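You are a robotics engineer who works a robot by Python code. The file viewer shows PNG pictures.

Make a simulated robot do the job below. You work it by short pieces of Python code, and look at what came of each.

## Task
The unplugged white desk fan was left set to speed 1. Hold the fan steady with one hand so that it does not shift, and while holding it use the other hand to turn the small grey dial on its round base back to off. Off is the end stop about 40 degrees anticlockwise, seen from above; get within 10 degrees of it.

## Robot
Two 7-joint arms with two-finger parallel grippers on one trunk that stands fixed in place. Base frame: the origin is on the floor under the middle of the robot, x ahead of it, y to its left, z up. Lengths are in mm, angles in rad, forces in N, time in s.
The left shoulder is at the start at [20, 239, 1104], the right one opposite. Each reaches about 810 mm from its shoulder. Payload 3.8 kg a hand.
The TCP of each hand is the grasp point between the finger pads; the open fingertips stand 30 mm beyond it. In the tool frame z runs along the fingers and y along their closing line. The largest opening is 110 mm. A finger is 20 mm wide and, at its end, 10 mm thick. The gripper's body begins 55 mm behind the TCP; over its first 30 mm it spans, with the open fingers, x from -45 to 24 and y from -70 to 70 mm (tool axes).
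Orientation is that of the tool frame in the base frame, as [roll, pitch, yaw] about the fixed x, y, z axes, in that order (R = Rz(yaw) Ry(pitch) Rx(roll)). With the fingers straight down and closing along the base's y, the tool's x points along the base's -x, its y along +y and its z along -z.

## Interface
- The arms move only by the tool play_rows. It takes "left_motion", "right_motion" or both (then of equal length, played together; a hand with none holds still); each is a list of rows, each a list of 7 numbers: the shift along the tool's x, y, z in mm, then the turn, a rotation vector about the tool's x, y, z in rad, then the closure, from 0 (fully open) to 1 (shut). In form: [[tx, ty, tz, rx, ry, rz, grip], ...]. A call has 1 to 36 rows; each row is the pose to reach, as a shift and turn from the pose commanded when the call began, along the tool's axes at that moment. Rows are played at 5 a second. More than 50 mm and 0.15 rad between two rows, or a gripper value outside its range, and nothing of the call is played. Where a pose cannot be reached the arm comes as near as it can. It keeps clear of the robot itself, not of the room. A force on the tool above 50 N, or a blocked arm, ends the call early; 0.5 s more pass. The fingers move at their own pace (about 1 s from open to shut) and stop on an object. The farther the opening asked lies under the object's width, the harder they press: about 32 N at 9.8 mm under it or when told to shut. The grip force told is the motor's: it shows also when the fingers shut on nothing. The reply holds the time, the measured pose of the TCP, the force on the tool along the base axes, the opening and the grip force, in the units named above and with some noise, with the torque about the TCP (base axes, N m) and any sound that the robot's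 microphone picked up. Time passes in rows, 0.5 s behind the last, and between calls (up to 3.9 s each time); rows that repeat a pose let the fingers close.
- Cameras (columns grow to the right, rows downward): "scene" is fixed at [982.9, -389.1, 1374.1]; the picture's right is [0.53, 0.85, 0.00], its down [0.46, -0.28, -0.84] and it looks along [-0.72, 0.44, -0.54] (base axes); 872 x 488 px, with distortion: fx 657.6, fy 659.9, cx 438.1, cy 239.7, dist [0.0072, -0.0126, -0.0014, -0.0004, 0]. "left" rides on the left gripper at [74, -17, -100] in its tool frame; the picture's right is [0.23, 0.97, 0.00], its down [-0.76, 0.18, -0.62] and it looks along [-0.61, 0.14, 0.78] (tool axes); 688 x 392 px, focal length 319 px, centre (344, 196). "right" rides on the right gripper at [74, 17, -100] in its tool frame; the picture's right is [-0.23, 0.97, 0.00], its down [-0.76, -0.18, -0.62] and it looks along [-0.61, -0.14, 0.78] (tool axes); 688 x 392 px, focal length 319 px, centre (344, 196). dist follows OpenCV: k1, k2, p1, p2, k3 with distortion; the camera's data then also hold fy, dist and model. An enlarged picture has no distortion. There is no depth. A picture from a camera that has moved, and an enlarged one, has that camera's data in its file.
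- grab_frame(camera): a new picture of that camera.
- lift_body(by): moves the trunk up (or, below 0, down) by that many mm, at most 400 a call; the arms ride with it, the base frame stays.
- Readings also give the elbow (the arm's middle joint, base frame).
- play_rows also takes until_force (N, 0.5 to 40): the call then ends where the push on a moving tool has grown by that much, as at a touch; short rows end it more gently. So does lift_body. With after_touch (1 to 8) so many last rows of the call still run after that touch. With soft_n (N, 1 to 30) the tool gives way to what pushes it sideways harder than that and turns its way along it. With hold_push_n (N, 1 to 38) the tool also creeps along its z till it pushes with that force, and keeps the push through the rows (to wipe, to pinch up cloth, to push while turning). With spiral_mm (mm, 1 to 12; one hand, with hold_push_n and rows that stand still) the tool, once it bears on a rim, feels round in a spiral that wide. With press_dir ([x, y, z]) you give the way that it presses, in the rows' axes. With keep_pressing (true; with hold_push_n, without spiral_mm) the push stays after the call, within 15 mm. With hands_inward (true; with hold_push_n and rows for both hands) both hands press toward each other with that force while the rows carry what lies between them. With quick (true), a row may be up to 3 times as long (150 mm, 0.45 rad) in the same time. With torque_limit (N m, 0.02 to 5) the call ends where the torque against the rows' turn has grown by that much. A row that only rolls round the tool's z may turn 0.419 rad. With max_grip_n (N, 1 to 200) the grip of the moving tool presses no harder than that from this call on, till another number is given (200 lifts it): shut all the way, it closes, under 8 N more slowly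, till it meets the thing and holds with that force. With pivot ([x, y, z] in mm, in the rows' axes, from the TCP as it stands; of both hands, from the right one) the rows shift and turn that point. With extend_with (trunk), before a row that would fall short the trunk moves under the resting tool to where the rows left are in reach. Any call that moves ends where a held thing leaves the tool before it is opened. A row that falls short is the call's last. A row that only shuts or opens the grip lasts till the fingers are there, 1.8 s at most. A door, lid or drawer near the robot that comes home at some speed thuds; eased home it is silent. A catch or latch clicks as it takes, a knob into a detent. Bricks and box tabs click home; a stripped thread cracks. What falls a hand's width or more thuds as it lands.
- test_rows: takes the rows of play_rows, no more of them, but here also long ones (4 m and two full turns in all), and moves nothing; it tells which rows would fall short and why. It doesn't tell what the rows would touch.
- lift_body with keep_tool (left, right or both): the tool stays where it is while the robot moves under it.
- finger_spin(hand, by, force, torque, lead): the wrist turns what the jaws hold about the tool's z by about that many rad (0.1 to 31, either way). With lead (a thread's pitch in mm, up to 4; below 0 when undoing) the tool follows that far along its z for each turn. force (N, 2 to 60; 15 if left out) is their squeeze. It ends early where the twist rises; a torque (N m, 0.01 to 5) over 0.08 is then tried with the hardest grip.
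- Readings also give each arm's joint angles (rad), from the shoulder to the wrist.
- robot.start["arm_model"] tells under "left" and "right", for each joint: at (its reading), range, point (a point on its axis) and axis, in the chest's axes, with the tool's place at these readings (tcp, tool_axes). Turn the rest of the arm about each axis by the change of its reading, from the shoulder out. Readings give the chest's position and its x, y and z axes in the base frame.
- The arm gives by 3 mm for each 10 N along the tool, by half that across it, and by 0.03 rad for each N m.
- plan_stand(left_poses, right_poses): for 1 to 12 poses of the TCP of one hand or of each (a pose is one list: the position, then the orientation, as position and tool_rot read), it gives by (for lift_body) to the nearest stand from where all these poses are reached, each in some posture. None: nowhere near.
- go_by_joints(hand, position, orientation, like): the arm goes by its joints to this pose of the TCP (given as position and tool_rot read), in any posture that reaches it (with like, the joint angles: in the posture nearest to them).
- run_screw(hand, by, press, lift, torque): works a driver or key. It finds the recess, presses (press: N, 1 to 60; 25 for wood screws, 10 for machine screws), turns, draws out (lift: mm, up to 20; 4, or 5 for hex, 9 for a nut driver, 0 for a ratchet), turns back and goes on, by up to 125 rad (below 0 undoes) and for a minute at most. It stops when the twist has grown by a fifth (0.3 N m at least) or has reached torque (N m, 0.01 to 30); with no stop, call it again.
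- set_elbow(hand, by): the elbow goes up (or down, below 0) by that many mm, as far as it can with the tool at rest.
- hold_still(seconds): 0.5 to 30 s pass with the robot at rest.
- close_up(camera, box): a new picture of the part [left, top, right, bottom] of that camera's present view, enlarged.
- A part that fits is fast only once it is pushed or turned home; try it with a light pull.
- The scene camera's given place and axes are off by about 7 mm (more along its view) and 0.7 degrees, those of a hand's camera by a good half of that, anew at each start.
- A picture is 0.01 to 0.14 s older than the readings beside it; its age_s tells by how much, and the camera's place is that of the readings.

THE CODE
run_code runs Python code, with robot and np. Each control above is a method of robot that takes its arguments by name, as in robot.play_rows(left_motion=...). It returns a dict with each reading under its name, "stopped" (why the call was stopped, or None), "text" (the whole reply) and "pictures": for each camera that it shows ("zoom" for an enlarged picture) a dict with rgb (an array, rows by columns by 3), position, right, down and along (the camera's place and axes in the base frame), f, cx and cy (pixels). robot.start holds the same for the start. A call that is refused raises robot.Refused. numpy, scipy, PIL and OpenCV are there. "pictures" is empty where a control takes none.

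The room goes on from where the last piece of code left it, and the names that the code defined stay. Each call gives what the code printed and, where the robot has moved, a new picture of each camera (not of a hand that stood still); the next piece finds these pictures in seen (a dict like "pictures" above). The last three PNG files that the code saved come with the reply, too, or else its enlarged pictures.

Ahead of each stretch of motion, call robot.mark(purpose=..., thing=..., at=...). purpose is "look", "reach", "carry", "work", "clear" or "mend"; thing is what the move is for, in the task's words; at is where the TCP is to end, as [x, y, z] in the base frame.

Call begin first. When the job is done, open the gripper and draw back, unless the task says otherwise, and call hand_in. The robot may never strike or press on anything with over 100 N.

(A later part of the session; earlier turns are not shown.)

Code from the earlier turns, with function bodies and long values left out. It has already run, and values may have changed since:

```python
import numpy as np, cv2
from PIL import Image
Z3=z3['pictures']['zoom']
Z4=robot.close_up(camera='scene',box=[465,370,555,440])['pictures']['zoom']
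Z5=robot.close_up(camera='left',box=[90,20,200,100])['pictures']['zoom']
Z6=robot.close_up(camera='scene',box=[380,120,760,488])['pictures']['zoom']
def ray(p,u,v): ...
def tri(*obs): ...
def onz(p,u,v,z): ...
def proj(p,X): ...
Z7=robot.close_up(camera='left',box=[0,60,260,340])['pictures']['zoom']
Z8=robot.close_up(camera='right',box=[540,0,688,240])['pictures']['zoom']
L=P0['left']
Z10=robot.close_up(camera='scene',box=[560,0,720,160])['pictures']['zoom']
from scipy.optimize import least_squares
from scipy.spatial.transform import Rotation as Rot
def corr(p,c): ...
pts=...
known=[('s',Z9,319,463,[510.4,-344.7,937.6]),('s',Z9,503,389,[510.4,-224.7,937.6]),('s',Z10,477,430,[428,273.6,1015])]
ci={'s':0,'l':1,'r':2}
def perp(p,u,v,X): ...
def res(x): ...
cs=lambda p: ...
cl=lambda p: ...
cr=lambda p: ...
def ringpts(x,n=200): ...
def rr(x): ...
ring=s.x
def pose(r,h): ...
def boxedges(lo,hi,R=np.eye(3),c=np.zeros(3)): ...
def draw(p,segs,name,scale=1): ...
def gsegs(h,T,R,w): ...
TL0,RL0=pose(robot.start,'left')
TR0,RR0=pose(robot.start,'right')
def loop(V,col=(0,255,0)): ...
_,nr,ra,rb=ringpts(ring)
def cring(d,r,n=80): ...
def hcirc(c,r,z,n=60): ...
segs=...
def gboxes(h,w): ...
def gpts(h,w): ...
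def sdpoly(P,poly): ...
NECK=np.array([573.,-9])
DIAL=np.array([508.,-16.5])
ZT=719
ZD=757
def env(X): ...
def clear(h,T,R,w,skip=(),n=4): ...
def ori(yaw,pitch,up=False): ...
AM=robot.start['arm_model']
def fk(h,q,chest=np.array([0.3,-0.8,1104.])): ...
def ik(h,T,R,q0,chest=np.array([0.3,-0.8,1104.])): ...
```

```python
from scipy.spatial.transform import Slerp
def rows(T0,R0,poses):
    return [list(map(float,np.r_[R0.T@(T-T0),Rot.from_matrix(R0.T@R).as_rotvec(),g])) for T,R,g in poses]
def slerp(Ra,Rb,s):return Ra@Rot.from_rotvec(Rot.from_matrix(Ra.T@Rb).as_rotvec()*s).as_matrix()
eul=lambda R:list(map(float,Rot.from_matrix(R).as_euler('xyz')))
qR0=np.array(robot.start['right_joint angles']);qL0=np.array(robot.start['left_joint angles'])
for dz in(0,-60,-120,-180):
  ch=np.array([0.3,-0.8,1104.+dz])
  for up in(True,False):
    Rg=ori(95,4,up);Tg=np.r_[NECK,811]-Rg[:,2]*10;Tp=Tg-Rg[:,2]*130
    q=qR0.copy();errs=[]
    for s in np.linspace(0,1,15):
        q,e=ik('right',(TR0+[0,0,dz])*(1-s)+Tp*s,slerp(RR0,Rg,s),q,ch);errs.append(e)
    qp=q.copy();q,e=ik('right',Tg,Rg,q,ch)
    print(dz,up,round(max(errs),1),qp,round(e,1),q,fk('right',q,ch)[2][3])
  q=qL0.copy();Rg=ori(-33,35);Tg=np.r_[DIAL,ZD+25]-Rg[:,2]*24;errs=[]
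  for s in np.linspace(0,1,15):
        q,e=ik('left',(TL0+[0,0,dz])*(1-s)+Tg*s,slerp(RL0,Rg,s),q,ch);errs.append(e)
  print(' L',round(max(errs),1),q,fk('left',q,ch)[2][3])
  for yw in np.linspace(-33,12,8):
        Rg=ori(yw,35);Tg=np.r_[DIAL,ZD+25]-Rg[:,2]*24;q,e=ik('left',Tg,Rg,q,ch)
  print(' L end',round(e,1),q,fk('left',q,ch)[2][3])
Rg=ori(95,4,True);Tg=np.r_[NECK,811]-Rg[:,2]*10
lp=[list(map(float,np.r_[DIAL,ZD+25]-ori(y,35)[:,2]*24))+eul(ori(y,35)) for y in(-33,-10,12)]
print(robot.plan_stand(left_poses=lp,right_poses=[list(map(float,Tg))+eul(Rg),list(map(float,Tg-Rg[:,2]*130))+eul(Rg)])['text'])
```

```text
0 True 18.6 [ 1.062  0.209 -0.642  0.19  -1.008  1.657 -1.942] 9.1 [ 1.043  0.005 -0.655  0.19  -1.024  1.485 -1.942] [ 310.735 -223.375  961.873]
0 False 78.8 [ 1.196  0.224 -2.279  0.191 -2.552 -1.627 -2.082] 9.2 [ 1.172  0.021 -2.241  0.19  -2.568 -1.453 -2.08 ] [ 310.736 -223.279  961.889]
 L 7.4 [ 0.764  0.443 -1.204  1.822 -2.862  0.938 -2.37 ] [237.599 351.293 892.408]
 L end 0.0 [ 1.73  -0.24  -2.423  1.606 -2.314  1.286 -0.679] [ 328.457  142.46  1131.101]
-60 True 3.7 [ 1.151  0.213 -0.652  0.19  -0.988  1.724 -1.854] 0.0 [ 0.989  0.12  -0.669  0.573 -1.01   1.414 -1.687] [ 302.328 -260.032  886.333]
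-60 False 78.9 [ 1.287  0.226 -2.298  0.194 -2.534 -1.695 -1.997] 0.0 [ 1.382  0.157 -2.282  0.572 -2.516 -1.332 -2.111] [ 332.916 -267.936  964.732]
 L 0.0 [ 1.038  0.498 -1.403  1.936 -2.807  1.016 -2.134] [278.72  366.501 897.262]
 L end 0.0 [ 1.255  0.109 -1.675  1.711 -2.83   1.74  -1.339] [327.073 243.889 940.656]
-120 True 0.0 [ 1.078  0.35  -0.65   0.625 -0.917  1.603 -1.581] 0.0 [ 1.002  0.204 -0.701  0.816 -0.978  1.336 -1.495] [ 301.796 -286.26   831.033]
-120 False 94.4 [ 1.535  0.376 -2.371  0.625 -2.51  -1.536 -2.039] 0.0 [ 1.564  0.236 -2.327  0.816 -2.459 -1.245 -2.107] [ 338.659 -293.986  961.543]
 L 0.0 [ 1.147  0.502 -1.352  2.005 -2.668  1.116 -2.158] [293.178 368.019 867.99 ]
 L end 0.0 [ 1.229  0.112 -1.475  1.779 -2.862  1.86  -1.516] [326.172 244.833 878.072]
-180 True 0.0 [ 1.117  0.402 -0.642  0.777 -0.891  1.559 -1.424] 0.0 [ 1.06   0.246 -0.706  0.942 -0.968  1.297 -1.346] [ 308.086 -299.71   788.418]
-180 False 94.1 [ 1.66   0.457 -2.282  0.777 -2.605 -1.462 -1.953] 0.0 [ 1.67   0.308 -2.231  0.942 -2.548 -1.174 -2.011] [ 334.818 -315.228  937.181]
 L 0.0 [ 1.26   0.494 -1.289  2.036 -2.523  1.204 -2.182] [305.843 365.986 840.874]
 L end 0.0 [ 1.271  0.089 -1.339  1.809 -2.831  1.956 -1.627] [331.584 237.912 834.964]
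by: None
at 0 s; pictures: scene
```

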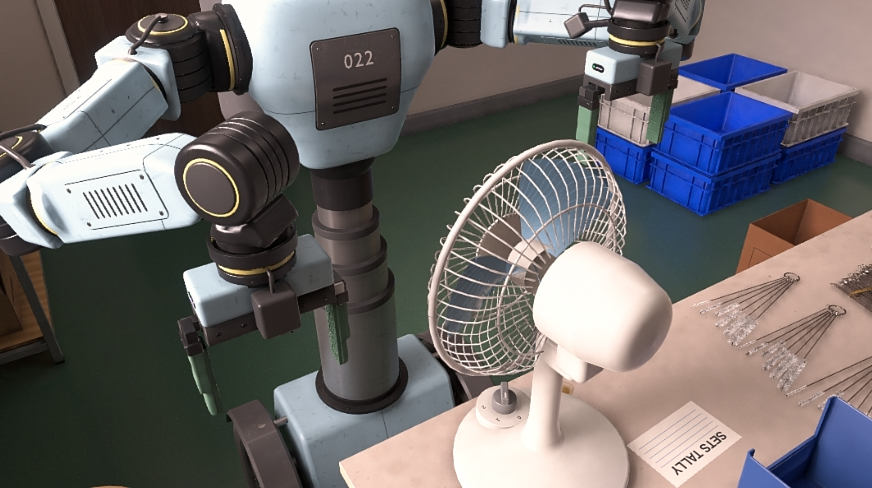

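```python
def PS(T,R):return list(map(float,T))+eul(R)
for p in lp: print('L',np.round(p,2),robot.plan_stand(left_poses=[p])['text'])
print('Lall',robot.plan_stand(left_poses=lp)['text'])
for yaw in(85,90,95):
  for back in(0,60,130):
    Rg=ori(yaw,4,True);Tg=np.r_[NECK,811]-Rg[:,2]*(10+back)
    print('R',yaw,back,robot.plan_stand(right_poses=[PS(Tg,Rg)])['text'])
```

```text
L [491.51  -5.79 795.77   3.14   0.96   2.57] by: 0.0
L [488.64 -13.09 795.77   3.14   0.96   2.97] by: 0.0
L [488.77 -20.59 795.77   3.14   0.96  -2.93] by: 0.0
Lall by: 0.0
R 85 0 by: -200.0
R 85 60 by: -200.0
R 85 130 by: -200.0
R 90 0 by: -200.0
R 90 60 by: -200.0
R 90 130 by: -200.0
R 95 0 by: -200.0
R 95 60 by: -200.0
R 95 130 by: None
at 0 s; pictures: scene
```

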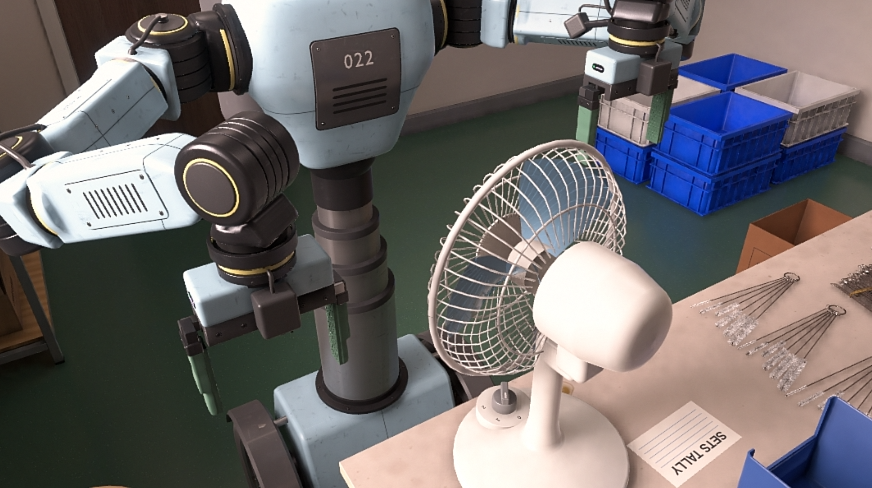

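```python
def ease(n):
    s=np.arange(1,n+1)/n;return 0.5*s+0.5*(3*s**2-2*s**3)
def bez(a,b,c,s):return (1-s)**2*a+2*s*(1-s)*b+s*s*c
gw=lambda w:float(np.clip(1-w/110,0,1))
DZ=np.array([0,0,-170.])
RG=ori(93,4,True);TG=np.r_[NECK,811]-RG[:,2]*10;TP=TG-RG[:,2]*105
def rpath(T0,R0):
    return [(bez(T0,TP-RG[:,2]*90+[0,0,10],TP,s),slerp(R0,RG,s),gw(110-48*min(1,s*1.5))) for s in ease(20)]
pp=rpath(TR0+DZ,RR0)
for T,R,g in pp[::2]:print(T.round(),clear('right',T,R,110*(1-g),n=2))
full=pp+[(TP+(TG-TP)*s,RG,gw(62)) for s in ease(6)]
for T,R,g in full[-7:]:print(T.round(),clear('right',T,R,110*(1-g),n=3))
print(robot.test_rows(right_motion=rows(TR0+DZ,RR0,full))['text'])
LG=ori(-33,35);TLG=np.r_[DIAL,ZD+25]-LG[:,2]*24;TLP=TLG-LG[:,2]*60
def lpath(T0,R0):
    return [(bez(T0,TLP-LG[:,2]*50,TLP,s),slerp(R0,LG,s),gw(110-72*min(1,s*1.5))) for s in ease(20)]
pl=lpath(TL0+DZ,RL0)
for T,R,g in pl[::2]:print(T.round(),clear('left',T,R,110*(1-g),n=2))
fl=pl+[(TLP+(TLG-TLP)*s,LG,gw(38)) for s in ease(4)]+[(np.r_[DIAL,ZD+25]-ori(y,35)[:,2]*24,ori(y,35),gw(38)) for y in np.linspace(-28,14,10)]
print(robot.test_rows(left_motion=rows(TL0+DZ,RL0,fl))['text'])
```

```text
[ 515. -281.  800.] [(52.4, 'f1', 'table'), (82.3, 'g1', 'table')]
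[ 525. -269.  805.] [(60.7, 'f1', 'table'), (88.3, 'blue', 'cage')]
[ 537. -255.  811.] [(69.9, 'f1', 'table'), (82.5, 'blue', 'cage')]
[ 549. -238.  816.] [(72.4, 'f2', 'table'), (78.2, 'f1', 'table')]
[ 560. -219.  820.] [(62.1, 'f2', 'table'), (74.2, 'cam', 'cage')]
[ 568. -199.  823.] [(64.5, 'f2', 'table'), (74.6, 'cam', 'cage')]
[ 574. -178.  824.] [(71.6, 'f2', 'table'), (72.3, 'f1', 'cage')]
[ 578. -159.  823.] [(67.5, 'f1', 'cage'), (72.0, 'f2', 'base')]
[ 579. -142.  822.] [(55.7, 'f2', 'cage'), (66.6, 'f1', 'cage')]
[ 579. -129.  820.] [(44.2, 'f2', 'cage'), (57.6, 'g2', 'cage')]
[ 579. -124.  819.] [(40.3, 'f2', 'cage'), (54.0, 'g2', 'cage'), (59.4, 'dark', 'table')]
[ 578. -111.  818.] [(35.4, 'f2', 'cage'), (47.4, 'g2', 'cage'), (58.5, 'dark', 'table')]
[577. -93. 817.] [(29.7, 'f2', 'cage'), (38.9, 'g2', 'cage'), (43.5, 'f1', 'neck')]
[576. -71. 815.] [(25.5, 'f2', 'cage'), (26.4, 'f1', 'neck'), (26.4, 'f2', 'neck')]
[575. -50. 814.] [(14.7, 'f1', 'neck'), (14.7, 'f2', 'neck'), (20.7, 'f2', 'blade')]
[574. -32. 813.] [(13.1, 'f1', 'neck'), (13.1, 'f2', 'neck'), (19.6, 'f2', 'blade')]
[574. -19. 812.] [(13.0, 'f1', 'neck'), (13.0, 'f2', 'neck'), (13.6, 'cam', 'cage')]
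every row is in reach
[427. 204. 874.] [(59.0, 'wj', 'cage'), (67.5, 'blue', 'cage')]
[426. 179. 871.] [(57.0, 'wj', 'cage'), (62.5, 'wr', 'cage')]
[425. 151. 868.] [(57.7, 'dark', 'cage'), (62.0, 'wr', 'cage')]
[425. 121. 864.] [(53.5, 'dark', 'cage'), (64.0, 'wr', 'cage')]
[426.  93. 858.] [(51.6, 'dark', 'cage'), (70.6, 'rail', 'cage')]
[429.  69. 853.] [(52.6, 'dark', 'cage'), (71.2, 'rail', 'cage')]
[433.  50. 847.] [(51.6, 'dark', 'cage'), (67.3, 'f1', 'cage')]
[438.  36. 841.] [(51.7, 'dark', 'cage'), (60.1, 'f1', 'cage')]
[444.  27. 836.] [(52.2, 'dark', 'cage'), (53.1, 'f2', 'blade')]
[448.  22. 832.] [(46.4, 'f2', 'blade'), (46.9, 'f1', 'blade')]
every row is in reach
at 0 s; pictures: scene
```

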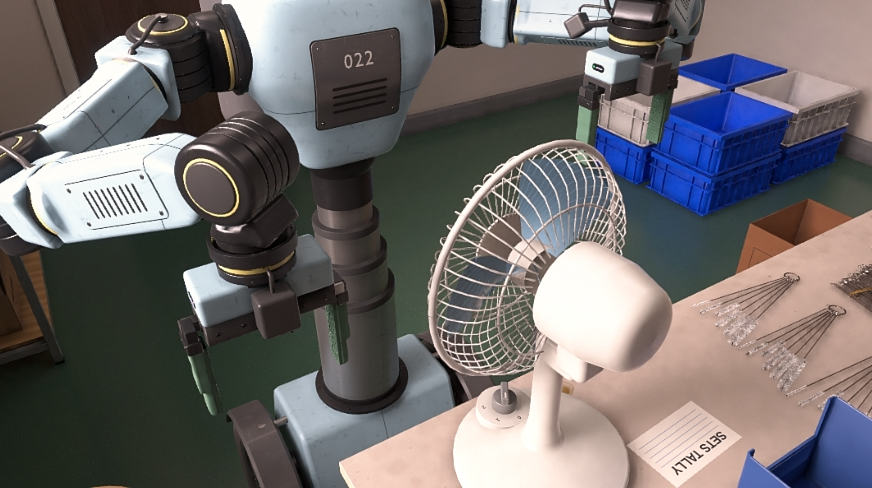

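```python
robot.mark(purpose='reach',thing='white desk fan (its neck)',at=[float(a) for a in TG])
r=robot.lift_body(by=-170);print(r['text'])
```

```text
t: 2.6
left_position: [428.7, 212.5, 874.3]
left_tool_rot: [-3.141, 0.0, 3.141]
left_ft_force: [0.7, 0.1, 0.2]
left_torque: [0.0, 0.02, -0.02]
left_gripper_width: 110.2
left_gripper_force: 0.1
left_joint angles: [1.524, 0.735, -1.093, 1.812, -1.494, 2.012, -2.056]
left_elbow: [274.4, 436.6, 937.2]
right_position: [510.6, -283.3, 798.7]
right_tool_rot: [-3.141, 0.0, -3.14]
right_ft_force: [0.2, 0.1, -1.3]
right_torque: [-0.06, 0.01, 0.02]
right_gripper_width: 109.9
right_gripper_force: 0.0
right_joint angles: [1.395, 0.759, -1.129, 1.496, -1.728, 1.878, -2.457]
right_elbow: [272.6, -444.0, 900.8]
trunk travel left (down, up): [-31.0, 539.0]
chest position: [0.8, 0.1, 934.5]
chest axes: [[1.0, 0.0, 0.0], [0.0, 1.0, 0.0], [0.0, 0.0, 1.0]]
at 3 s; pictures: scene, right, left
```

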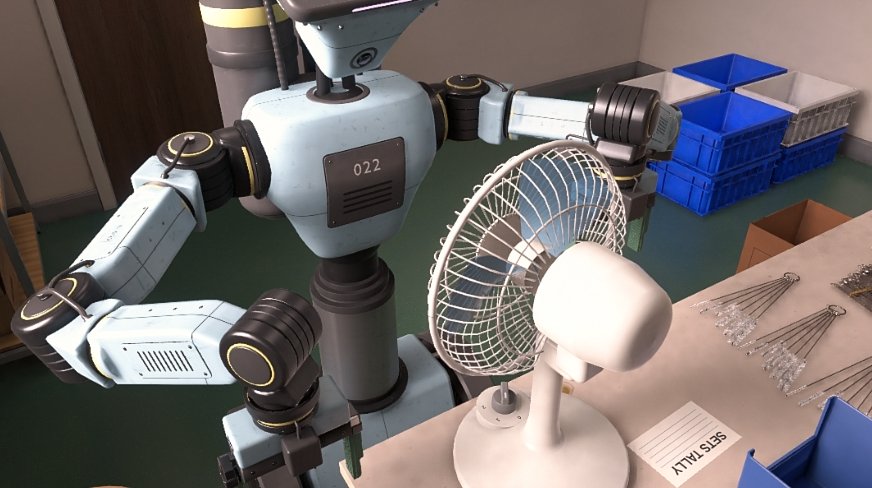

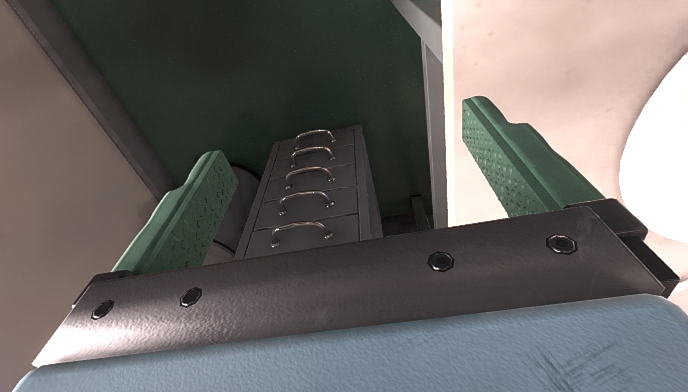

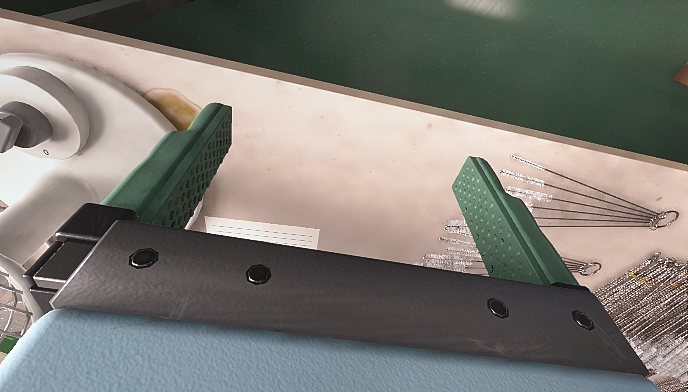

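```python
L1=seen['left'];R1=seen['right'];S1=seen['scene']
Z13=robot.close_up(camera='left',box=[0,70,140,170])['pictures']['zoom']
print('0',tri((cl(Z5),356,294),(cl(L1),46,152),(cr(Z3),620,8)),tri((Z5,356,294),(L1,46,152)),tri((cl(Z5),356,294),(cl(L1),46,152)))
print('p2',tri((cl(Z7),457,128),(cl(L1),320,229)),'p1',tri((cl(Z7),340,113),(cl(L1),205,216)),'r1',tri((cl(L),577,142),(cl(L1),666,219)))
TR1,RR1=pose(r,'right');TL1,RL1=pose(r,'left')
pp=rpath(TR1,RR1);pl=lpath(TL1,RL1)
print(robot.test_rows(right_motion=rows(TR1,RR1,pp),left_motion=rows(TL1,RL1,pl))['text'])
for P_,R_ in((pp,RR1),(pl,RL1)):
    Rs=[R_]+[p[1] for p in P_];print(max(Rot.from_matrix(a.T@b).magnitude() for a,b in zip(Rs,Rs[1:])))
```

```text
0 (array([532.924, -13.132, 757.132]), [0.7, 1.1, 0.5]) (array([536.084,  -7.213, 753.441]), [1.1, 1.1]) (array([532.746, -13.232, 756.943]), [0.9, 0.9])
p2 (array([608.742, 220.66 , 714.948]), [0.6, 0.6]) p1 (array([618.315,  92.367, 714.416]), [0.8, 0.8]) r1 (array([507.287, 590.126, 716.431]), [0.4, 0.4])
every row is in reach
0.1262765825369413
0.06907119400506447
at 3 s; pictures: scene, 035_zoom.png
```

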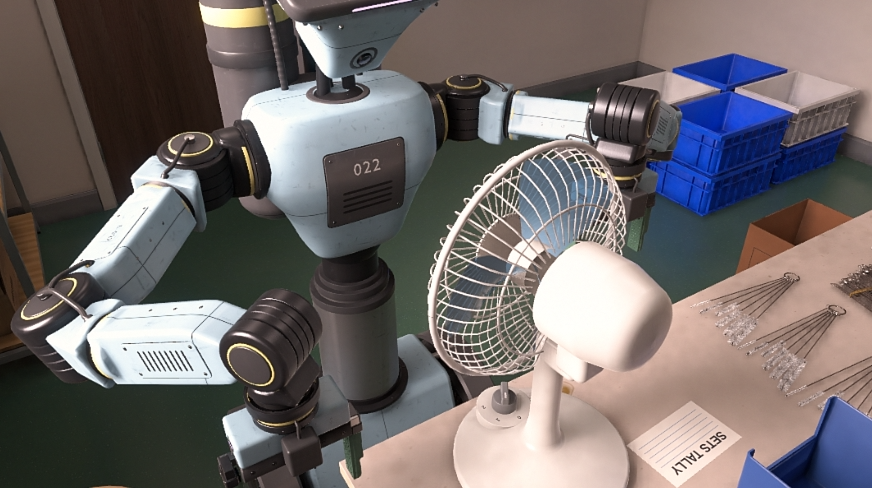

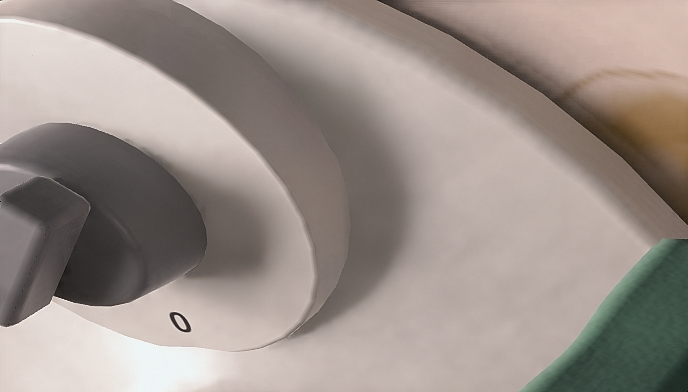

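```python
robot.mark(purpose='reach',thing='white desk fan (neck, right hand) and its small grey dial (left hand)',at=[float(a) for a in TP])
r=robot.play_rows(right_motion=rows(TR1,RR1,pp),left_motion=rows(TL1,RL1,pl));print(r['text'])
print(TP,eul(RG),TLP,eul(LG))
```

```text
t: 7.1
left_position: [449.2, 21.4, 830.0]
left_tool_rot: [-3.137, 0.959, 2.569]
left_ft_force: [0.1, 0.4, -0.3]
left_torque: [0.01, 0.01, 0.0]
left_gripper_width: 38.4
left_gripper_force: 0.1
left_joint angles: [1.449, 0.621, -1.422, 2.227, -2.447, 1.206, -2.007]
left_elbow: [296.7, 404.2, 902.0]
right_position: [578.3, -123.6, 818.9]
right_tool_rot: [-3.079, -1.507, 1.557]
right_ft_force: [-0.2, -1.0, 0.1]
right_torque: [-0.01, 0.01, -0.01]
right_gripper_width: 62.1
right_gripper_force: 0.1
right_joint angles: [1.1, 0.469, -0.836, 0.916, -0.726, 1.375, -1.443]
right_elbow: [294.9, -363.0, 815.6]
left joints allow a turn about the tool's z of: [2.269, -5.934]
right joints allow a turn about the tool's z of: [4.887, -1.571]
trunk travel left (down, up): [-31.0, 539.0]
chest position: [0.8, 0.2, 934.4]
chest axes: [[1.0, 0.0, 0.0001], [0.0, 1.0, -0.0001], [-0.0001, 0.0001, 1.0]]
[ 579.004 -123.563  819.022] [3.1415926535897913, -1.5009831567151233, 1.6231562043547285] [450.292  20.976 830.18 ] [3.141592653589793, 0.9599310885968815, 2.5656340004316647]
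at 7 s; pictures: scene, right, left
```

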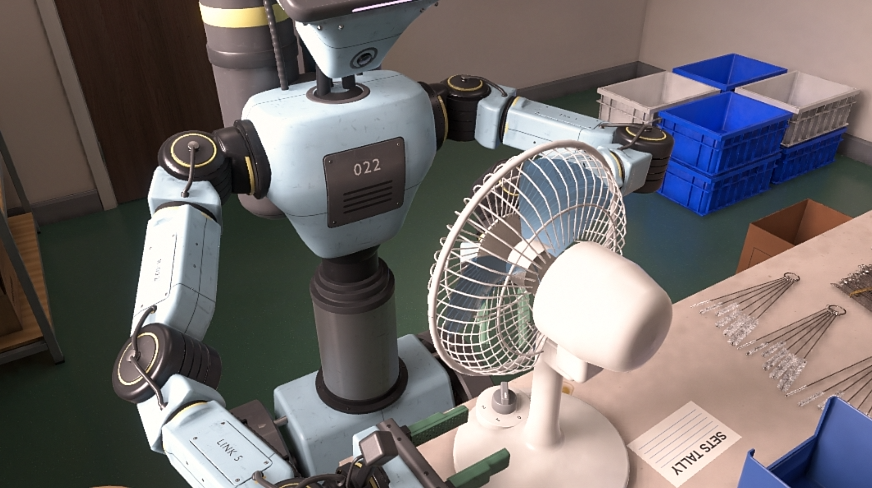

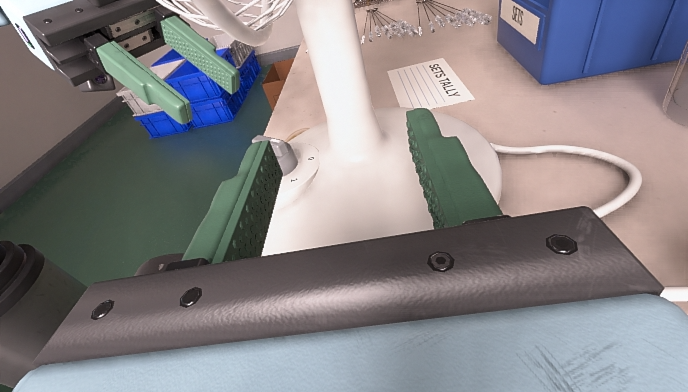

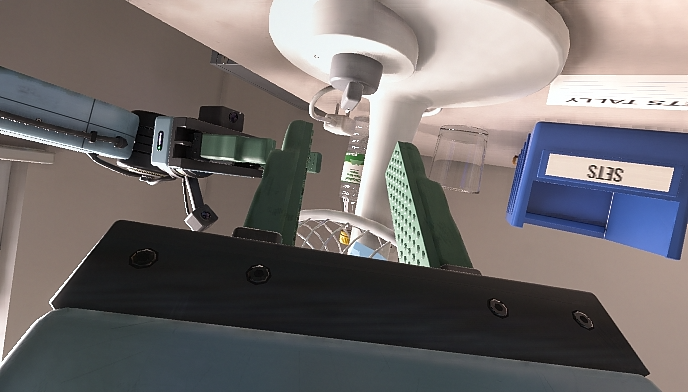

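```python
r2=r;L2=seen['left'];R2=seen['right'];S2=seen['scene']
Z14=robot.close_up(camera='left',box=[280,30,440,130])['pictures']['zoom']
Z15=robot.close_up(camera='right',box=[220,110,360,200])['pictures']['zoom']
Z16=robot.close_up(camera='right',box=[130,0,430,170])['pictures']['zoom']
```

```text
at 7 s; pictures: 040_zoom.png, 041_zoom.png, 042_zoom.png
```

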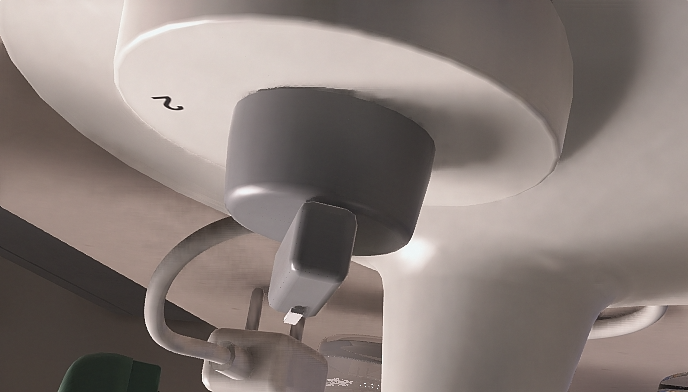

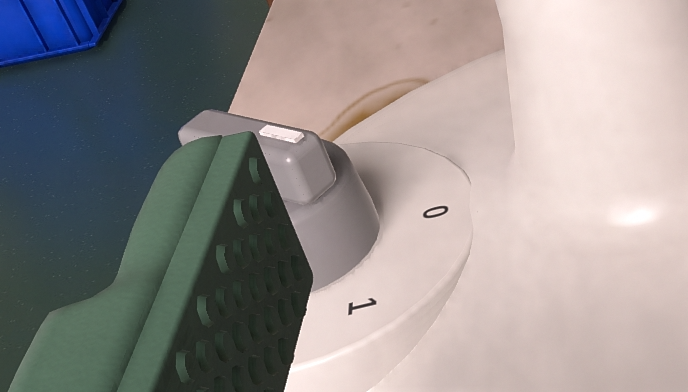

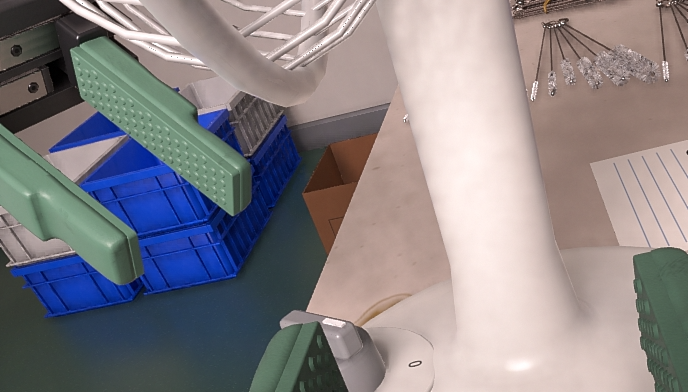

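```python
Z17=robot.close_up(camera='left',box=[170,90,470,265])['pictures']['zoom']
Z18=robot.close_up(camera='scene',box=[400,370,600,488])['pictures']['zoom']
```

```text
at 7 s; pictures: 043_zoom.png, 044_zoom.png
```

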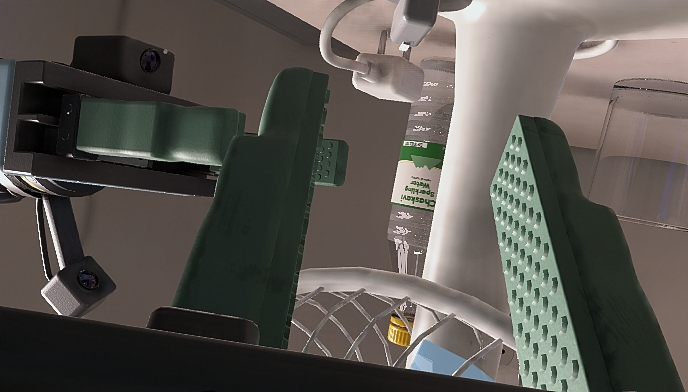

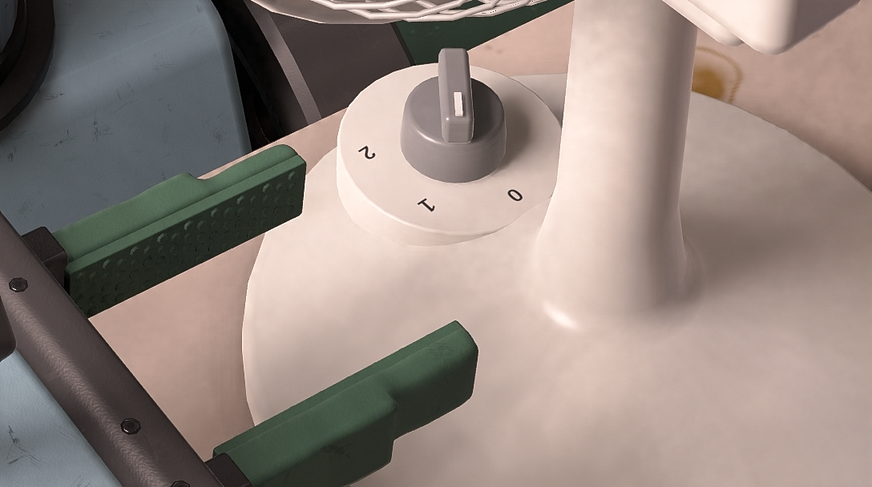

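```python
def corr2(p,c):
    q=dict(p);A=np.stack([p['right'],p['down'],p['along']],1)
    q['position']=np.array(p['position'])+A@c[:3]
    B=A@Rot.from_rotvec(c[3:6]).as_matrix()
    q['right'],q['down'],q['along']=B.T
    return q
pts2={k:list(v) for k,v in pts.items()}
pts2['0']+=[('r',Z15,435,212),('l',Z13,180,322)]
pts2['2']+=[('l',Z14,168,103)]
pts2['1']=[('r',Z15,362,306),('s',Z4,350,346)]
pts2['mo']+=[('r',Z15,299,135),('l',Z14,290,324)]
pts2['mi']+=[('r',Z15,265,128),('l',Z14,296,313)]
pts2['p1']+=[('l',L1,205,216)];pts2['p2']+=[('l',L1,320,229),('r',Z16,590,163)];pts2['r1']+=[('l',L1,666,219)]
pts2['p3']+=[('r',R2,443,57)];pts2['p4']+=[('r',R2,474,98)]
TR2,RR2=pose(r2,'right');TL2,RL2=pose(r2,'left')
fr=lambda x,s:TR2+RR2@np.array([x*9.7,s*31.05,29.7]);flf=lambda x,s:TL2+RL2@np.array([x*9.7,s*19.2,29.7])
known2=[k+(2.5,) for k in known]+[('r',Z15,254,132,fr(1,-1),.7),('r',Z15,313,279,fr(-1,-1),.7),('r',Z16,634,254,fr(1,1),.7),
('l',Z17,519,116,flf(1,1),.7),('l',Z17,490,190,flf(-1,1),.7),('l',Z17,329,75,flf(1,-1),.7),
('r',Z16,240,172,flf(-1,1),1.2),('r',Z16,233,215,flf(1,1),1.2),('s',Z18,305,162,fr(1,-1),1.2),('s',Z18,302,213,fr(-1,-1),1.2),('s',Z18,457,321,fr(1,1),1.2),
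('l',Z17,338,140,fr(-1,1),1.2),('l',Z17,334,186,fr(1,1),1.2)]
names=list(pts2);X0=np.array([tri(*[o[1:] for o in pts2[n]])[0] for n in names])
def res2(x,show=False):
    C=x[:18].reshape(3,6);X=x[18:].reshape(-1,3);r=[]
    r+=list(C[0,:3]/6)+list(C[0,3:]/0.009)
    for i in(1,2): r+=list(C[i,:3]/3)+list(C[i,3:]/0.006)
    for n,Xi in zip(names,X):
        for c,p,u,v in pts2[n]:
            e=perp(corr2(p,C[ci[c]]),u,v,Xi);r+=list(e/((0.5 if (p is Z14 or p is Z15) else 0.9) if n[0] not in 'pr' else 1.6))
            if show:print(n,c,round(np.linalg.norm(e),1),end=' | ')
    for c,p,u,v,Xk,sg in known2:
        e=perp(corr2(p,C[ci[c]]),u,v,np.array(Xk));r+=list(e/sg)
        if show:print('k',c,e.round(1))
    zz=np.array([X[names.index(n),2] for n in('p1','p2','p3','p4')]+[X[names.index(n),2]-3 for n in('r1','r2')])
    r+=list((zz-zz.mean())/1.5)
    return np.array(r)
sol=least_squares(res2,np.r_[np.zeros(18),X0.ravel()],x_scale='jac')
C2=sol.x[:18].reshape(3,6);print(C2,sol.cost);res2(sol.x,True)
PX=dict(zip(names,sol.x[18:].reshape(-1,3)))
for n in names:print(n,PX[n])
cs=lambda p:corr2(p,C2[0]);cl=lambda p:corr2(p,C2[1]);cr=lambda p:corr2(p,C2[2])
# neck silhouettes
sil=[(cr(Z16),u,v) for u,v in[(400,85),(420,160),(443,240),(517,40),(533,130),(548,210)]]+[(cl(Z17),u,v) for u,v in[(450,130),(436,200),(423,270)]]+[(cs(Z18),u,v) for u,v in[(573,20),(565,100),(695,50),(686,140)]]
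def nres(x):
    out=[]
    for o in sil:
        O,d=ray(*o);a=np.array([x[3],x[4],1]);n=np.cross(d,a);n/=np.linalg.norm(n)
        out.append(abs((np.r_[x[:2],810]-O)@n)-x[2])
    return np.r_[out,x[3]*10,x[4]*10]
s=least_squares(nres,[573,-9,18,0,0]);print('neck',s.x,s.fun.round(1));neckfit=s.x
ringobs=[(cs(Z6),u,v) for u,v in [(272,255),(276,205),(298,155),(330,105),(370,65),(410,40),(455,31),(490,45),(513,78),(525,120),(283,300),(310,328)]]+[(cr(Z8),u,v) for u,v in [(628,205),(634,170),(660,135),(635,250),(660,290)]]+[(cr(Z16),u,v) for u,v in[(185,10),(230,58),(285,90)]]+[(cl(Z17),u,v) for u,v in[(310,280),(360,279),(430,292),(490,322)]]
s=least_squares(rr,ring,x_scale=[10,10,10,.1,.1,10],diff_step=1e-3);print(s.x,s.fun.round(1));ringnew=s.x
```

```text
[[-2.788 -8.094  8.333 -0.001 -0.013  0.007]
 [-2.014  1.382 -3.691  0.002 -0.009  0.003]
 [ 1.135  2.15  -0.425 -0.002  0.007 -0.011]] 29.24507252466138
0 s 0.3 | 0 l 0.7 | 0 r 1.0 | 0 r 0.2 | 0 l 0.9 | 2 s 0.4 | 2 l 0.5 | 2 l 0.1 | mo s 0.3 | mo l 0.7 | mo r 0.1 | mo l 0.3 | mi s 0.4 | mi l 0.5 | mi r 0.1 | mi l 0.3 | p1 s 0.2 | p1 l 0.8 | p1 l 1.2 | p2 s 1.2 | p2 l 0.5 | p2 l 1.2 | p2 r 0.6 | p3 s 0.2 | p3 l 0.3 | p3 r 0.6 | p4 s 0.7 | p4 l 0.7 | p4 r 1.5 | r1 s 0.7 | r1 l 0.8 | r1 l 1.5 | r2 s 0.1 | r2 l 0.0 | 1 r 0.1 | 1 s 0.3 | k s [-2.6  2.3  2.9]
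k s [-2.9 -1.8  2.3]
k s [0.1 0.4 0.6]
k r [0.7 0.4 0.2]
k r [0.9 0.5 0.2]
k r [-0.9 -0.2 -0.5]
k l [-0.4 -0.9 -0.6]
k l [-0.2 -0.7 -0.4]
k l [ 0.2  0.3 -0.3]
k r [-2.9 -1.4 -0.1]
k r [-0.4 -0.3 -0.4]
k s [ 0.7  0.8 -0.1]
k s [ 0.6  0.3 -0.3]
k s [-1.   0.2  0.8]
k l [0.7 0.8 2. ]
k l [0.1 0.2 0.9]
0 [534.942 -13.546 756.922]
2 [497.798 -40.887 756.737]
mo [520.254 -24.291 783.912]
mi [513.163 -19.839 783.799]
p1 [616.104  94.068 719.515]
p2 [606.521 220.919 719.804]
p3 [682.09  226.802 720.262]
p4 [690.848  99.554 720.691]
r1 [505.891 583.397 721.969]
r2 [597.395 561.805 722.883]
1 [524.333 -37.826 756.784]
neck [572.817  -8.814  16.729   0.003   0.004] [-0.3  0.  -0.  -0.4 -0.4 -0.1  0.2  0.6  0.6 -0.5 -0.4  0.1  0.7  0.
  0. ]
[538.52  -12.795 984.843   3.228  -0.006 131.641] [1.1 0.8 0.7 0.1 0.4 1.1 0.9 1.3 1.9 3.  1.8 1.2 0.1 0.2 0.3 1.  1.2 0.1
 0.8 0.7 0.9 0.4 0.1 1.9]
at 7 s; pictures: none, as the robot has not moved
```

```python
A=np.array([PX[k][:2] for k in'012'])
s=least_squares(lambda x:np.linalg.norm(A-x[:2],axis=1)-x[2],[508,-16,26]);print('digits circle',s.x)
d=PX['mo']-PX['mi'];print('mark dir',np.degrees(np.arctan2(d[1],d[0])))
for k in '012':print(k,np.degrees(np.arctan2(*(PX[k][:2]-s.x[:2])[::-1])))
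DIAL=s.x[:2].copy();NECK=neckfit[:2].copy();ring=ringnew;_,nr,ra,rb=ringpts(ring);ZD=756.8
print('fan dir',np.degrees(np.arctan2(*(NECK-DIAL)[::-1])))
def dialsegs(yaw,c=None):
    c=DIAL if c is None else c
    V,E=boxedges([-15,-4.5,14],[15,4.5,26],Rot.from_euler('z',yaw,degrees=True).as_matrix(),np.r_[c,ZD])
    return [(V,E,(255,0,0)),loop(hcirc(c,16,ZD)),loop(hcirc(c,15,ZD+14))]
for p,n in((cl(Z14),'a'),(cr(Z15),'b'),(cs(Z4),'c')):draw(p,dialsegs(-32),n+'.png',1.5)
for yaw in(93,96,99):
  for pit in(0,2,4):
    for z in(806,812):
        R=ori(yaw,pit,True);T=np.r_[NECK,z]-R[:,2]*10
        print(yaw,pit,z,clear('right',T,R,62,skip=('neck',),n=3))
```

```text
digits circle [508.419 -16.416  26.677]
mark dir -32.12082837708905
0 6.175579080449101
1 -53.37713588172096
2 -113.46359242124853
fan dir 6.7323794078302654
93 0 806 [(12.1, 'g2', 'blade'), (14.8, 'dark', 'base'), (15.2, 'f2', 'blade')]
93 0 812 [(17.8, 'g2', 'blade'), (18.6, 'cam', 'cage'), (20.3, 'f2', 'blade')]
93 2 806 [(12.5, 'g2', 'blade'), (15.2, 'f2', 'blade'), (17.6, 'dark', 'base')]
93 2 812 [(15.3, 'cam', 'cage'), (18.2, 'g2', 'blade'), (20.3, 'f2', 'blade')]
93 4 806 [(12.9, 'g2', 'blade'), (14.9, 'cam', 'cage'), (15.2, 'f2', 'blade')]
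93 4 812 [(12.8, 'cam', 'cage'), (18.6, 'g2', 'blade'), (19.7, 'rail', 'cage')]
96 0 806 [(12.7, 'g2', 'blade'), (14.8, 'dark', 'base'), (15.1, 'f2', 'blade')]
96 0 812 [(18.2, 'g2', 'blade'), (20.2, 'f2', 'blade'), (20.7, 'dark', 'base')]
96 2 806 [(13.1, 'g2', 'blade'), (15.1, 'f2', 'blade'), (17.6, 'dark', 'base')]
96 2 812 [(18.6, 'g2', 'blade'), (19.4, 'cam', 'cage'), (20.2, 'f2', 'blade')]
96 4 806 [(13.5, 'g2', 'blade'), (15.1, 'f2', 'blade'), (18.9, 'cam', 'cage')]
96 4 812 [(17.2, 'cam', 'cage'), (19.0, 'g2', 'blade'), (20.3, 'f2', 'blade')]
99 0 806 [(13.5, 'g2', 'blade'), (14.8, 'dark', 'base'), (15.1, 'f2', 'blade')]
99 0 812 [(18.8, 'g2', 'blade'), (20.3, 'f2', 'blade'), (20.7, 'dark', 'base')]
99 2 806 [(14.0, 'g2', 'blade'), (15.1, 'f2', 'blade'), (17.6, 'dark', 'base')]
99 2 812 [(19.2, 'g2', 'blade'), (20.3, 'f2', 'blade'), (23.5, 'dark', 'base')]
99 4 806 [(14.4, 'g2', 'blade'), (15.1, 'f2', 'blade'), (20.4, 'dark', 'base')]
99 4 812 [(19.6, 'g2', 'blade'), (20.0, 'f2', 'blade'), (21.1, 'rail', 'cage')]
at 7 s; pictures: a.png, b.png, c.png
```

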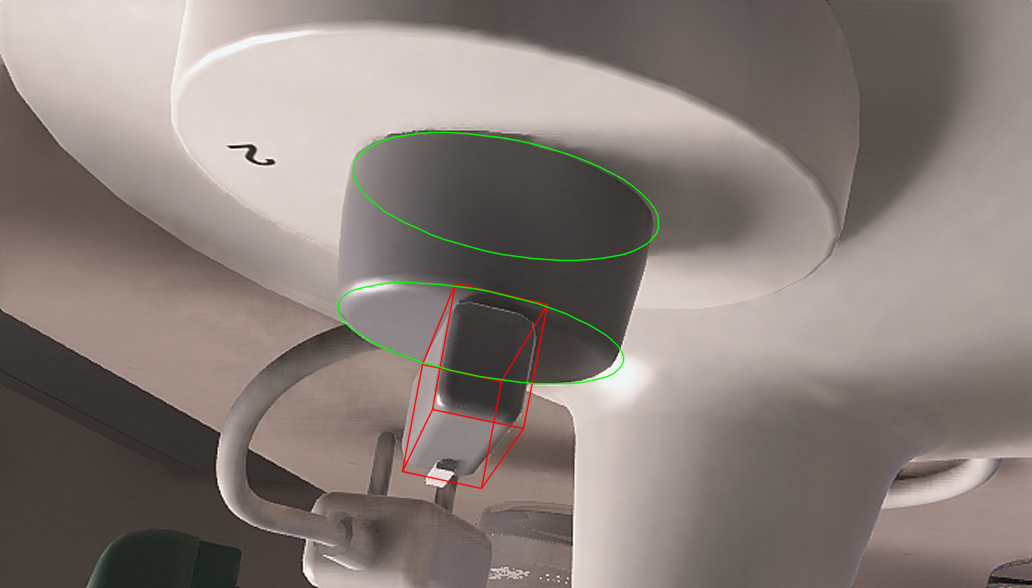

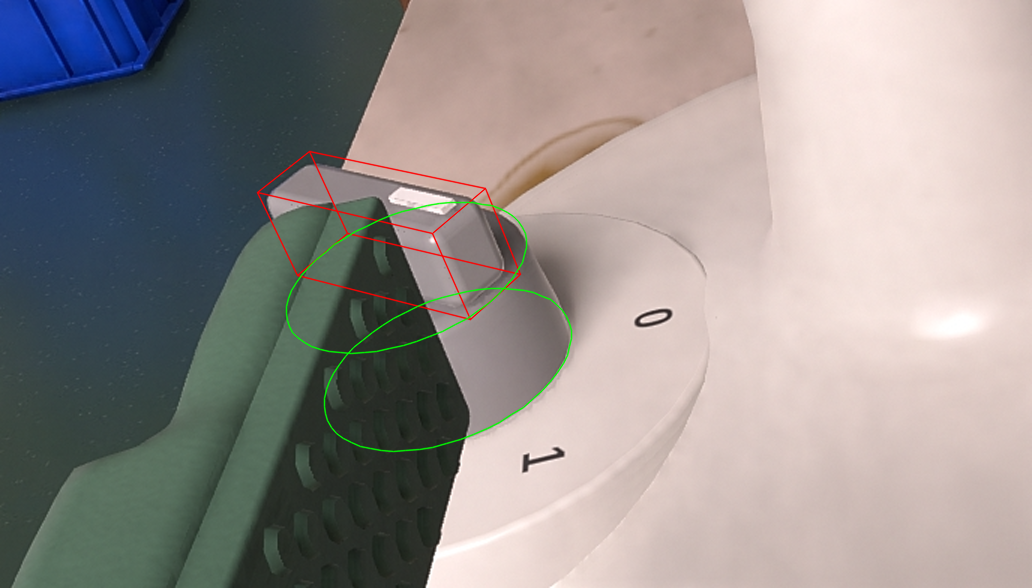

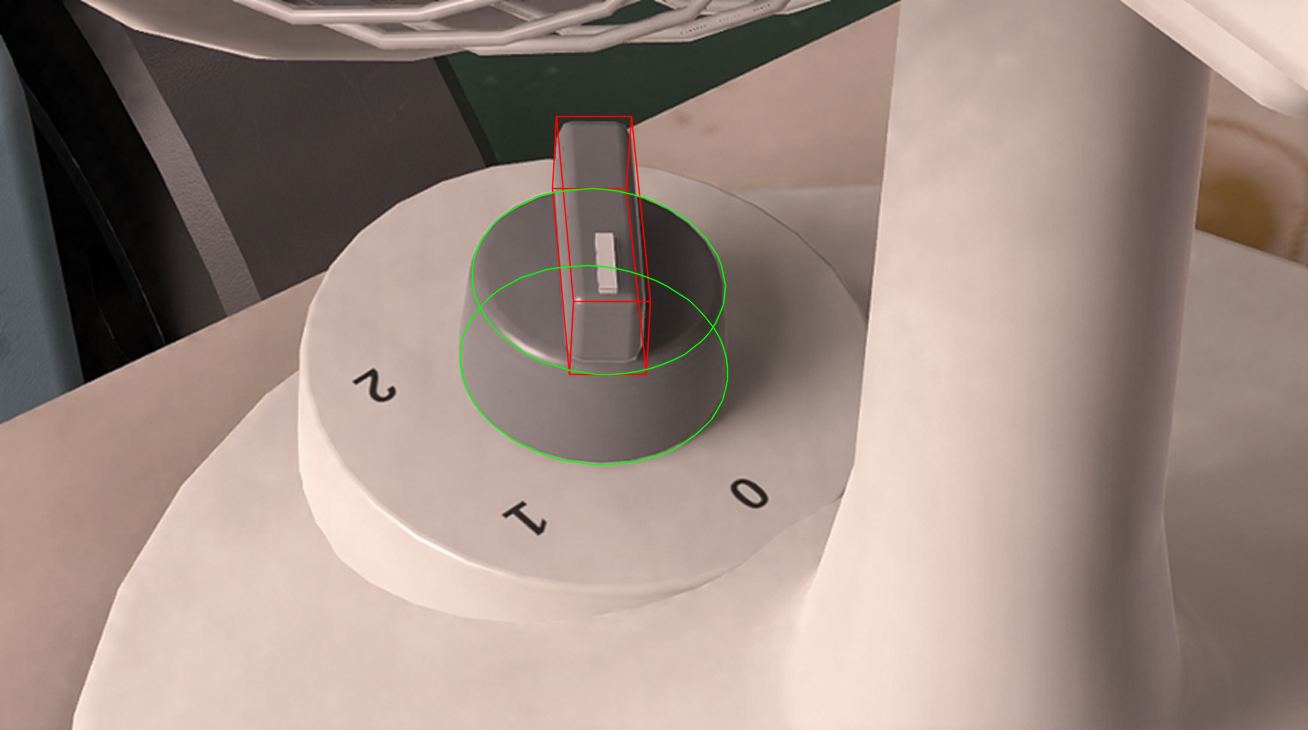

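```python
RG2=ori(95,3,True);TG2=np.r_[NECK,812]-RG2[:,2]*10
Ts=(TR2+TP)/2;Rs=slerp(RR2,RG,0.5)
path=[(Ts+(TG2-Ts)*s,slerp(Rs,RG2,min(1,s*1.4)),gw(62)) for s in ease(10)]
robot.mark(purpose='reach',thing='white desk fan (its neck), to hold it steady',at=[float(a) for a in TG2])
r=robot.play_rows(right_motion=rows(Ts,Rs,path));print(r['text'])
T,R=pose(r,'right');off=R.T@(np.r_[NECK,812]-T);print('neck in tool',off)
if r['stopped'] is None and abs(off[1])<1.5 and np.linalg.norm(r['right_ft_force'])<4:
    r=robot.play_rows(right_motion=[[0,0,0,0,0,0,1.0]],max_grip_n=28);print(r['text'])
```

```text
t: 9.5
left_position: [449.1, 21.3, 829.9]
left_tool_rot: [-3.135, 0.959, 2.571]
left_ft_force: [-1.0, 0.3, -0.7]
left_torque: [0.02, -0.03, 0.01]
left_gripper_width: 38.4
left_gripper_force: 0.1
left_joint angles: [1.449, 0.621, -1.422, 2.227, -2.445, 1.206, -2.007]
left_elbow: [296.7, 404.2, 902.0]
right_position: [573.5, -17.7, 810.7]
right_tool_rot: [3.091, -1.512, 1.705]
right_ft_force: [-0.7, -0.5, 0.6]
right_torque: [-0.01, -0.02, 0.0]
right_gripper_width: 62.1
right_gripper_force: 0.0
right_joint angles: [1.1, 0.295, -0.881, 0.923, -0.784, 1.236, -1.436]
right_elbow: [308.4, -311.0, 808.8]
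right joints allow a turn about the tool's z of: [4.887, -1.571]
trunk travel left (down, up): [-31.0, 539.0]
chest position: [0.8, 0.1, 934.4]
chest axes: [[1.0, 0.0, 0.0], [0.0, 1.0, 0.0], [0.0, 0.0, 1.0]]
neck in tool [1.821 0.067 8.82 ]
t: 10.9
left_position: [449.5, 21.4, 829.7]
left_tool_rot: [-3.135, 0.959, 2.571]
left_ft_force: [0.0, 0.6, 1.3]
left_mean force: [0.02, 0.17, -0.22]
left_torque: [0.02, -0.02, 0.01]
left_gripper_width: 38.4
left_gripper_force: 0.1
left_joint angles: [1.449, 0.621, -1.422, 2.227, -2.445, 1.206, -2.007]
left_elbow: [296.7, 404.2, 902.0]
right_position: [574.7, -18.9, 809.8]
right_tool_rot: [3.092, -1.513, 1.702]
right_ft_force: [4.2, 1.8, 0.2]
right_mean force: [1.8, 0.86, 0.03]
right_torque: [-0.01, -0.01, 0.07]
right_gripper_width: 33.6
right_gripper_force: 25.5
right_joint angles: [1.101, 0.293, -0.88, 0.92, -0.784, 1.237, -1.438]
right_elbow: [307.8, -309.7, 807.2]
right joints allow a turn about the tool's z of: [4.887, -1.571]
trunk travel left (down, up): [-31.0, 539.0]
chest position: [1.2, 0.2, 934.4]
chest axes: [[1.0, 0.0, -0.0004], [0.0, 1.0, -0.0001], [0.0004, 0.0001, 1.0]]
at 11 s; pictures: scene, right
```

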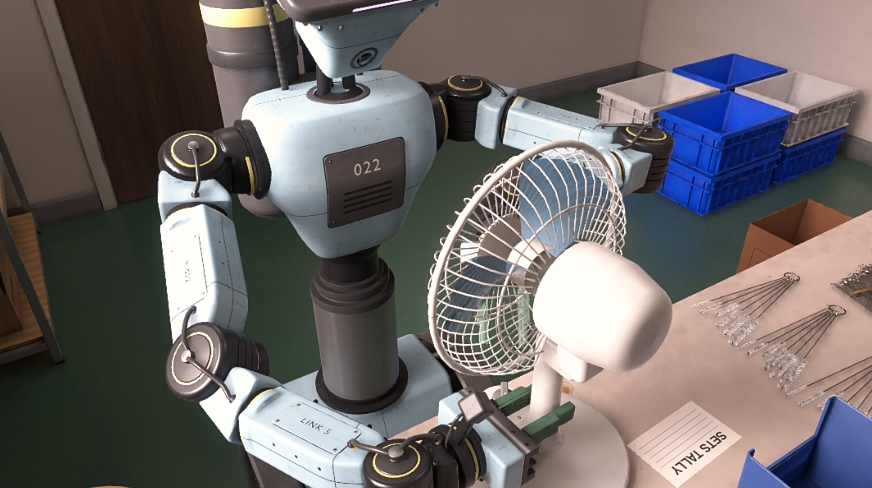

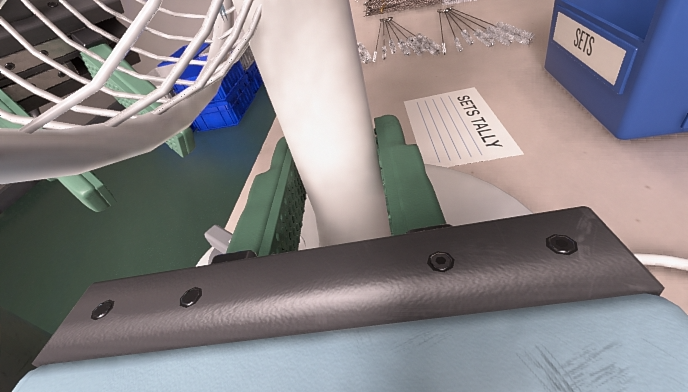

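```python
r3=r;TR3,RR3=pose(r3,'right')
Z19=robot.close_up(camera='left',box=[280,30,440,130])['pictures']['zoom']
draw(cl(Z19),dialsegs(-32.5),'a.png',1.5)
def lpose(yaw,back=0,h0=773.3,s0=4.5):
    R=ori(yaw,35);y=np.radians(yaw)
    c=np.r_[DIAL+s0*np.array([np.cos(y),np.sin(y)]),h0]
    return c-(30+back)*R[:,2]-10*R[:,0],R
from scipy.spatial import cKDTree
RPts=np.vstack(list(gpts('right',34).values()))@RR3.T+TR3;kd=cKDTree(RPts)
for yaw,w in((-32.5,38),(-32.5,9),(-10,9),(8,9),(12,9),(8,30)):
    T,R=lpose(yaw)
    print(yaw,w,T,sorted((round(kd.query(G@R.T+T)[0].min(),1),k) for k,G in gpts('left',w).items())[:2],clear('left',T,R,w,skip=('blade',),n=4))
```

```text
-32.5 38 [496.326  -8.712 798.699] [(np.float64(12.6), 'f1'), (np.float64(26.6), 'g1')] [(3.8, 'f1', 'knob'), (3.8, 'f2', 'knob'), (18.3, 'f1', 'neck'), (21.6, 'f1', 'base')]
-32.5 9 [496.326  -8.712 798.699] [(np.float64(18.6), 'f1'), (np.float64(26.0), 'f2')] [(1.5, 'f1', 'knob'), (1.5, 'f2', 'knob'), (18.6, 'g1', 'knob'), (18.6, 'g2', 'knob')]
-10 9 [494.298 -13.926 798.699] [(np.float64(21.4), 'f1'), (np.float64(21.6), 'f2')] [(1.5, 'f1', 'knob'), (1.5, 'f2', 'knob'), (18.6, 'g1', 'knob'), (18.6, 'g2', 'knob')]
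8 9 [494.22  -18.412 798.699] [(np.float64(20.0), 'f2'), (np.float64(24.6), 'f1')] [(1.5, 'f1', 'knob'), (1.5, 'f2', 'knob'), (18.6, 'g1', 'knob'), (18.6, 'g2', 'knob')]
12 9 [494.394 -19.397 798.699] [(np.float64(18.9), 'f2'), (np.float64(25.6), 'f1')] [(1.5, 'f1', 'knob'), (1.5, 'f2', 'knob'), (18.6, 'g1', 'knob'), (18.6, 'g2', 'knob')]
8 30 [494.22  -18.412 798.699] [(np.float64(19.5), 'f2'), (np.float64(25.8), 'f1')] [(1.5, 'f1', 'knob'), (1.5, 'f2', 'knob'), (20.3, 'g1', 'knob'), (20.3, 'g2', 'knob')]
at 11 s; pictures: a.png
```

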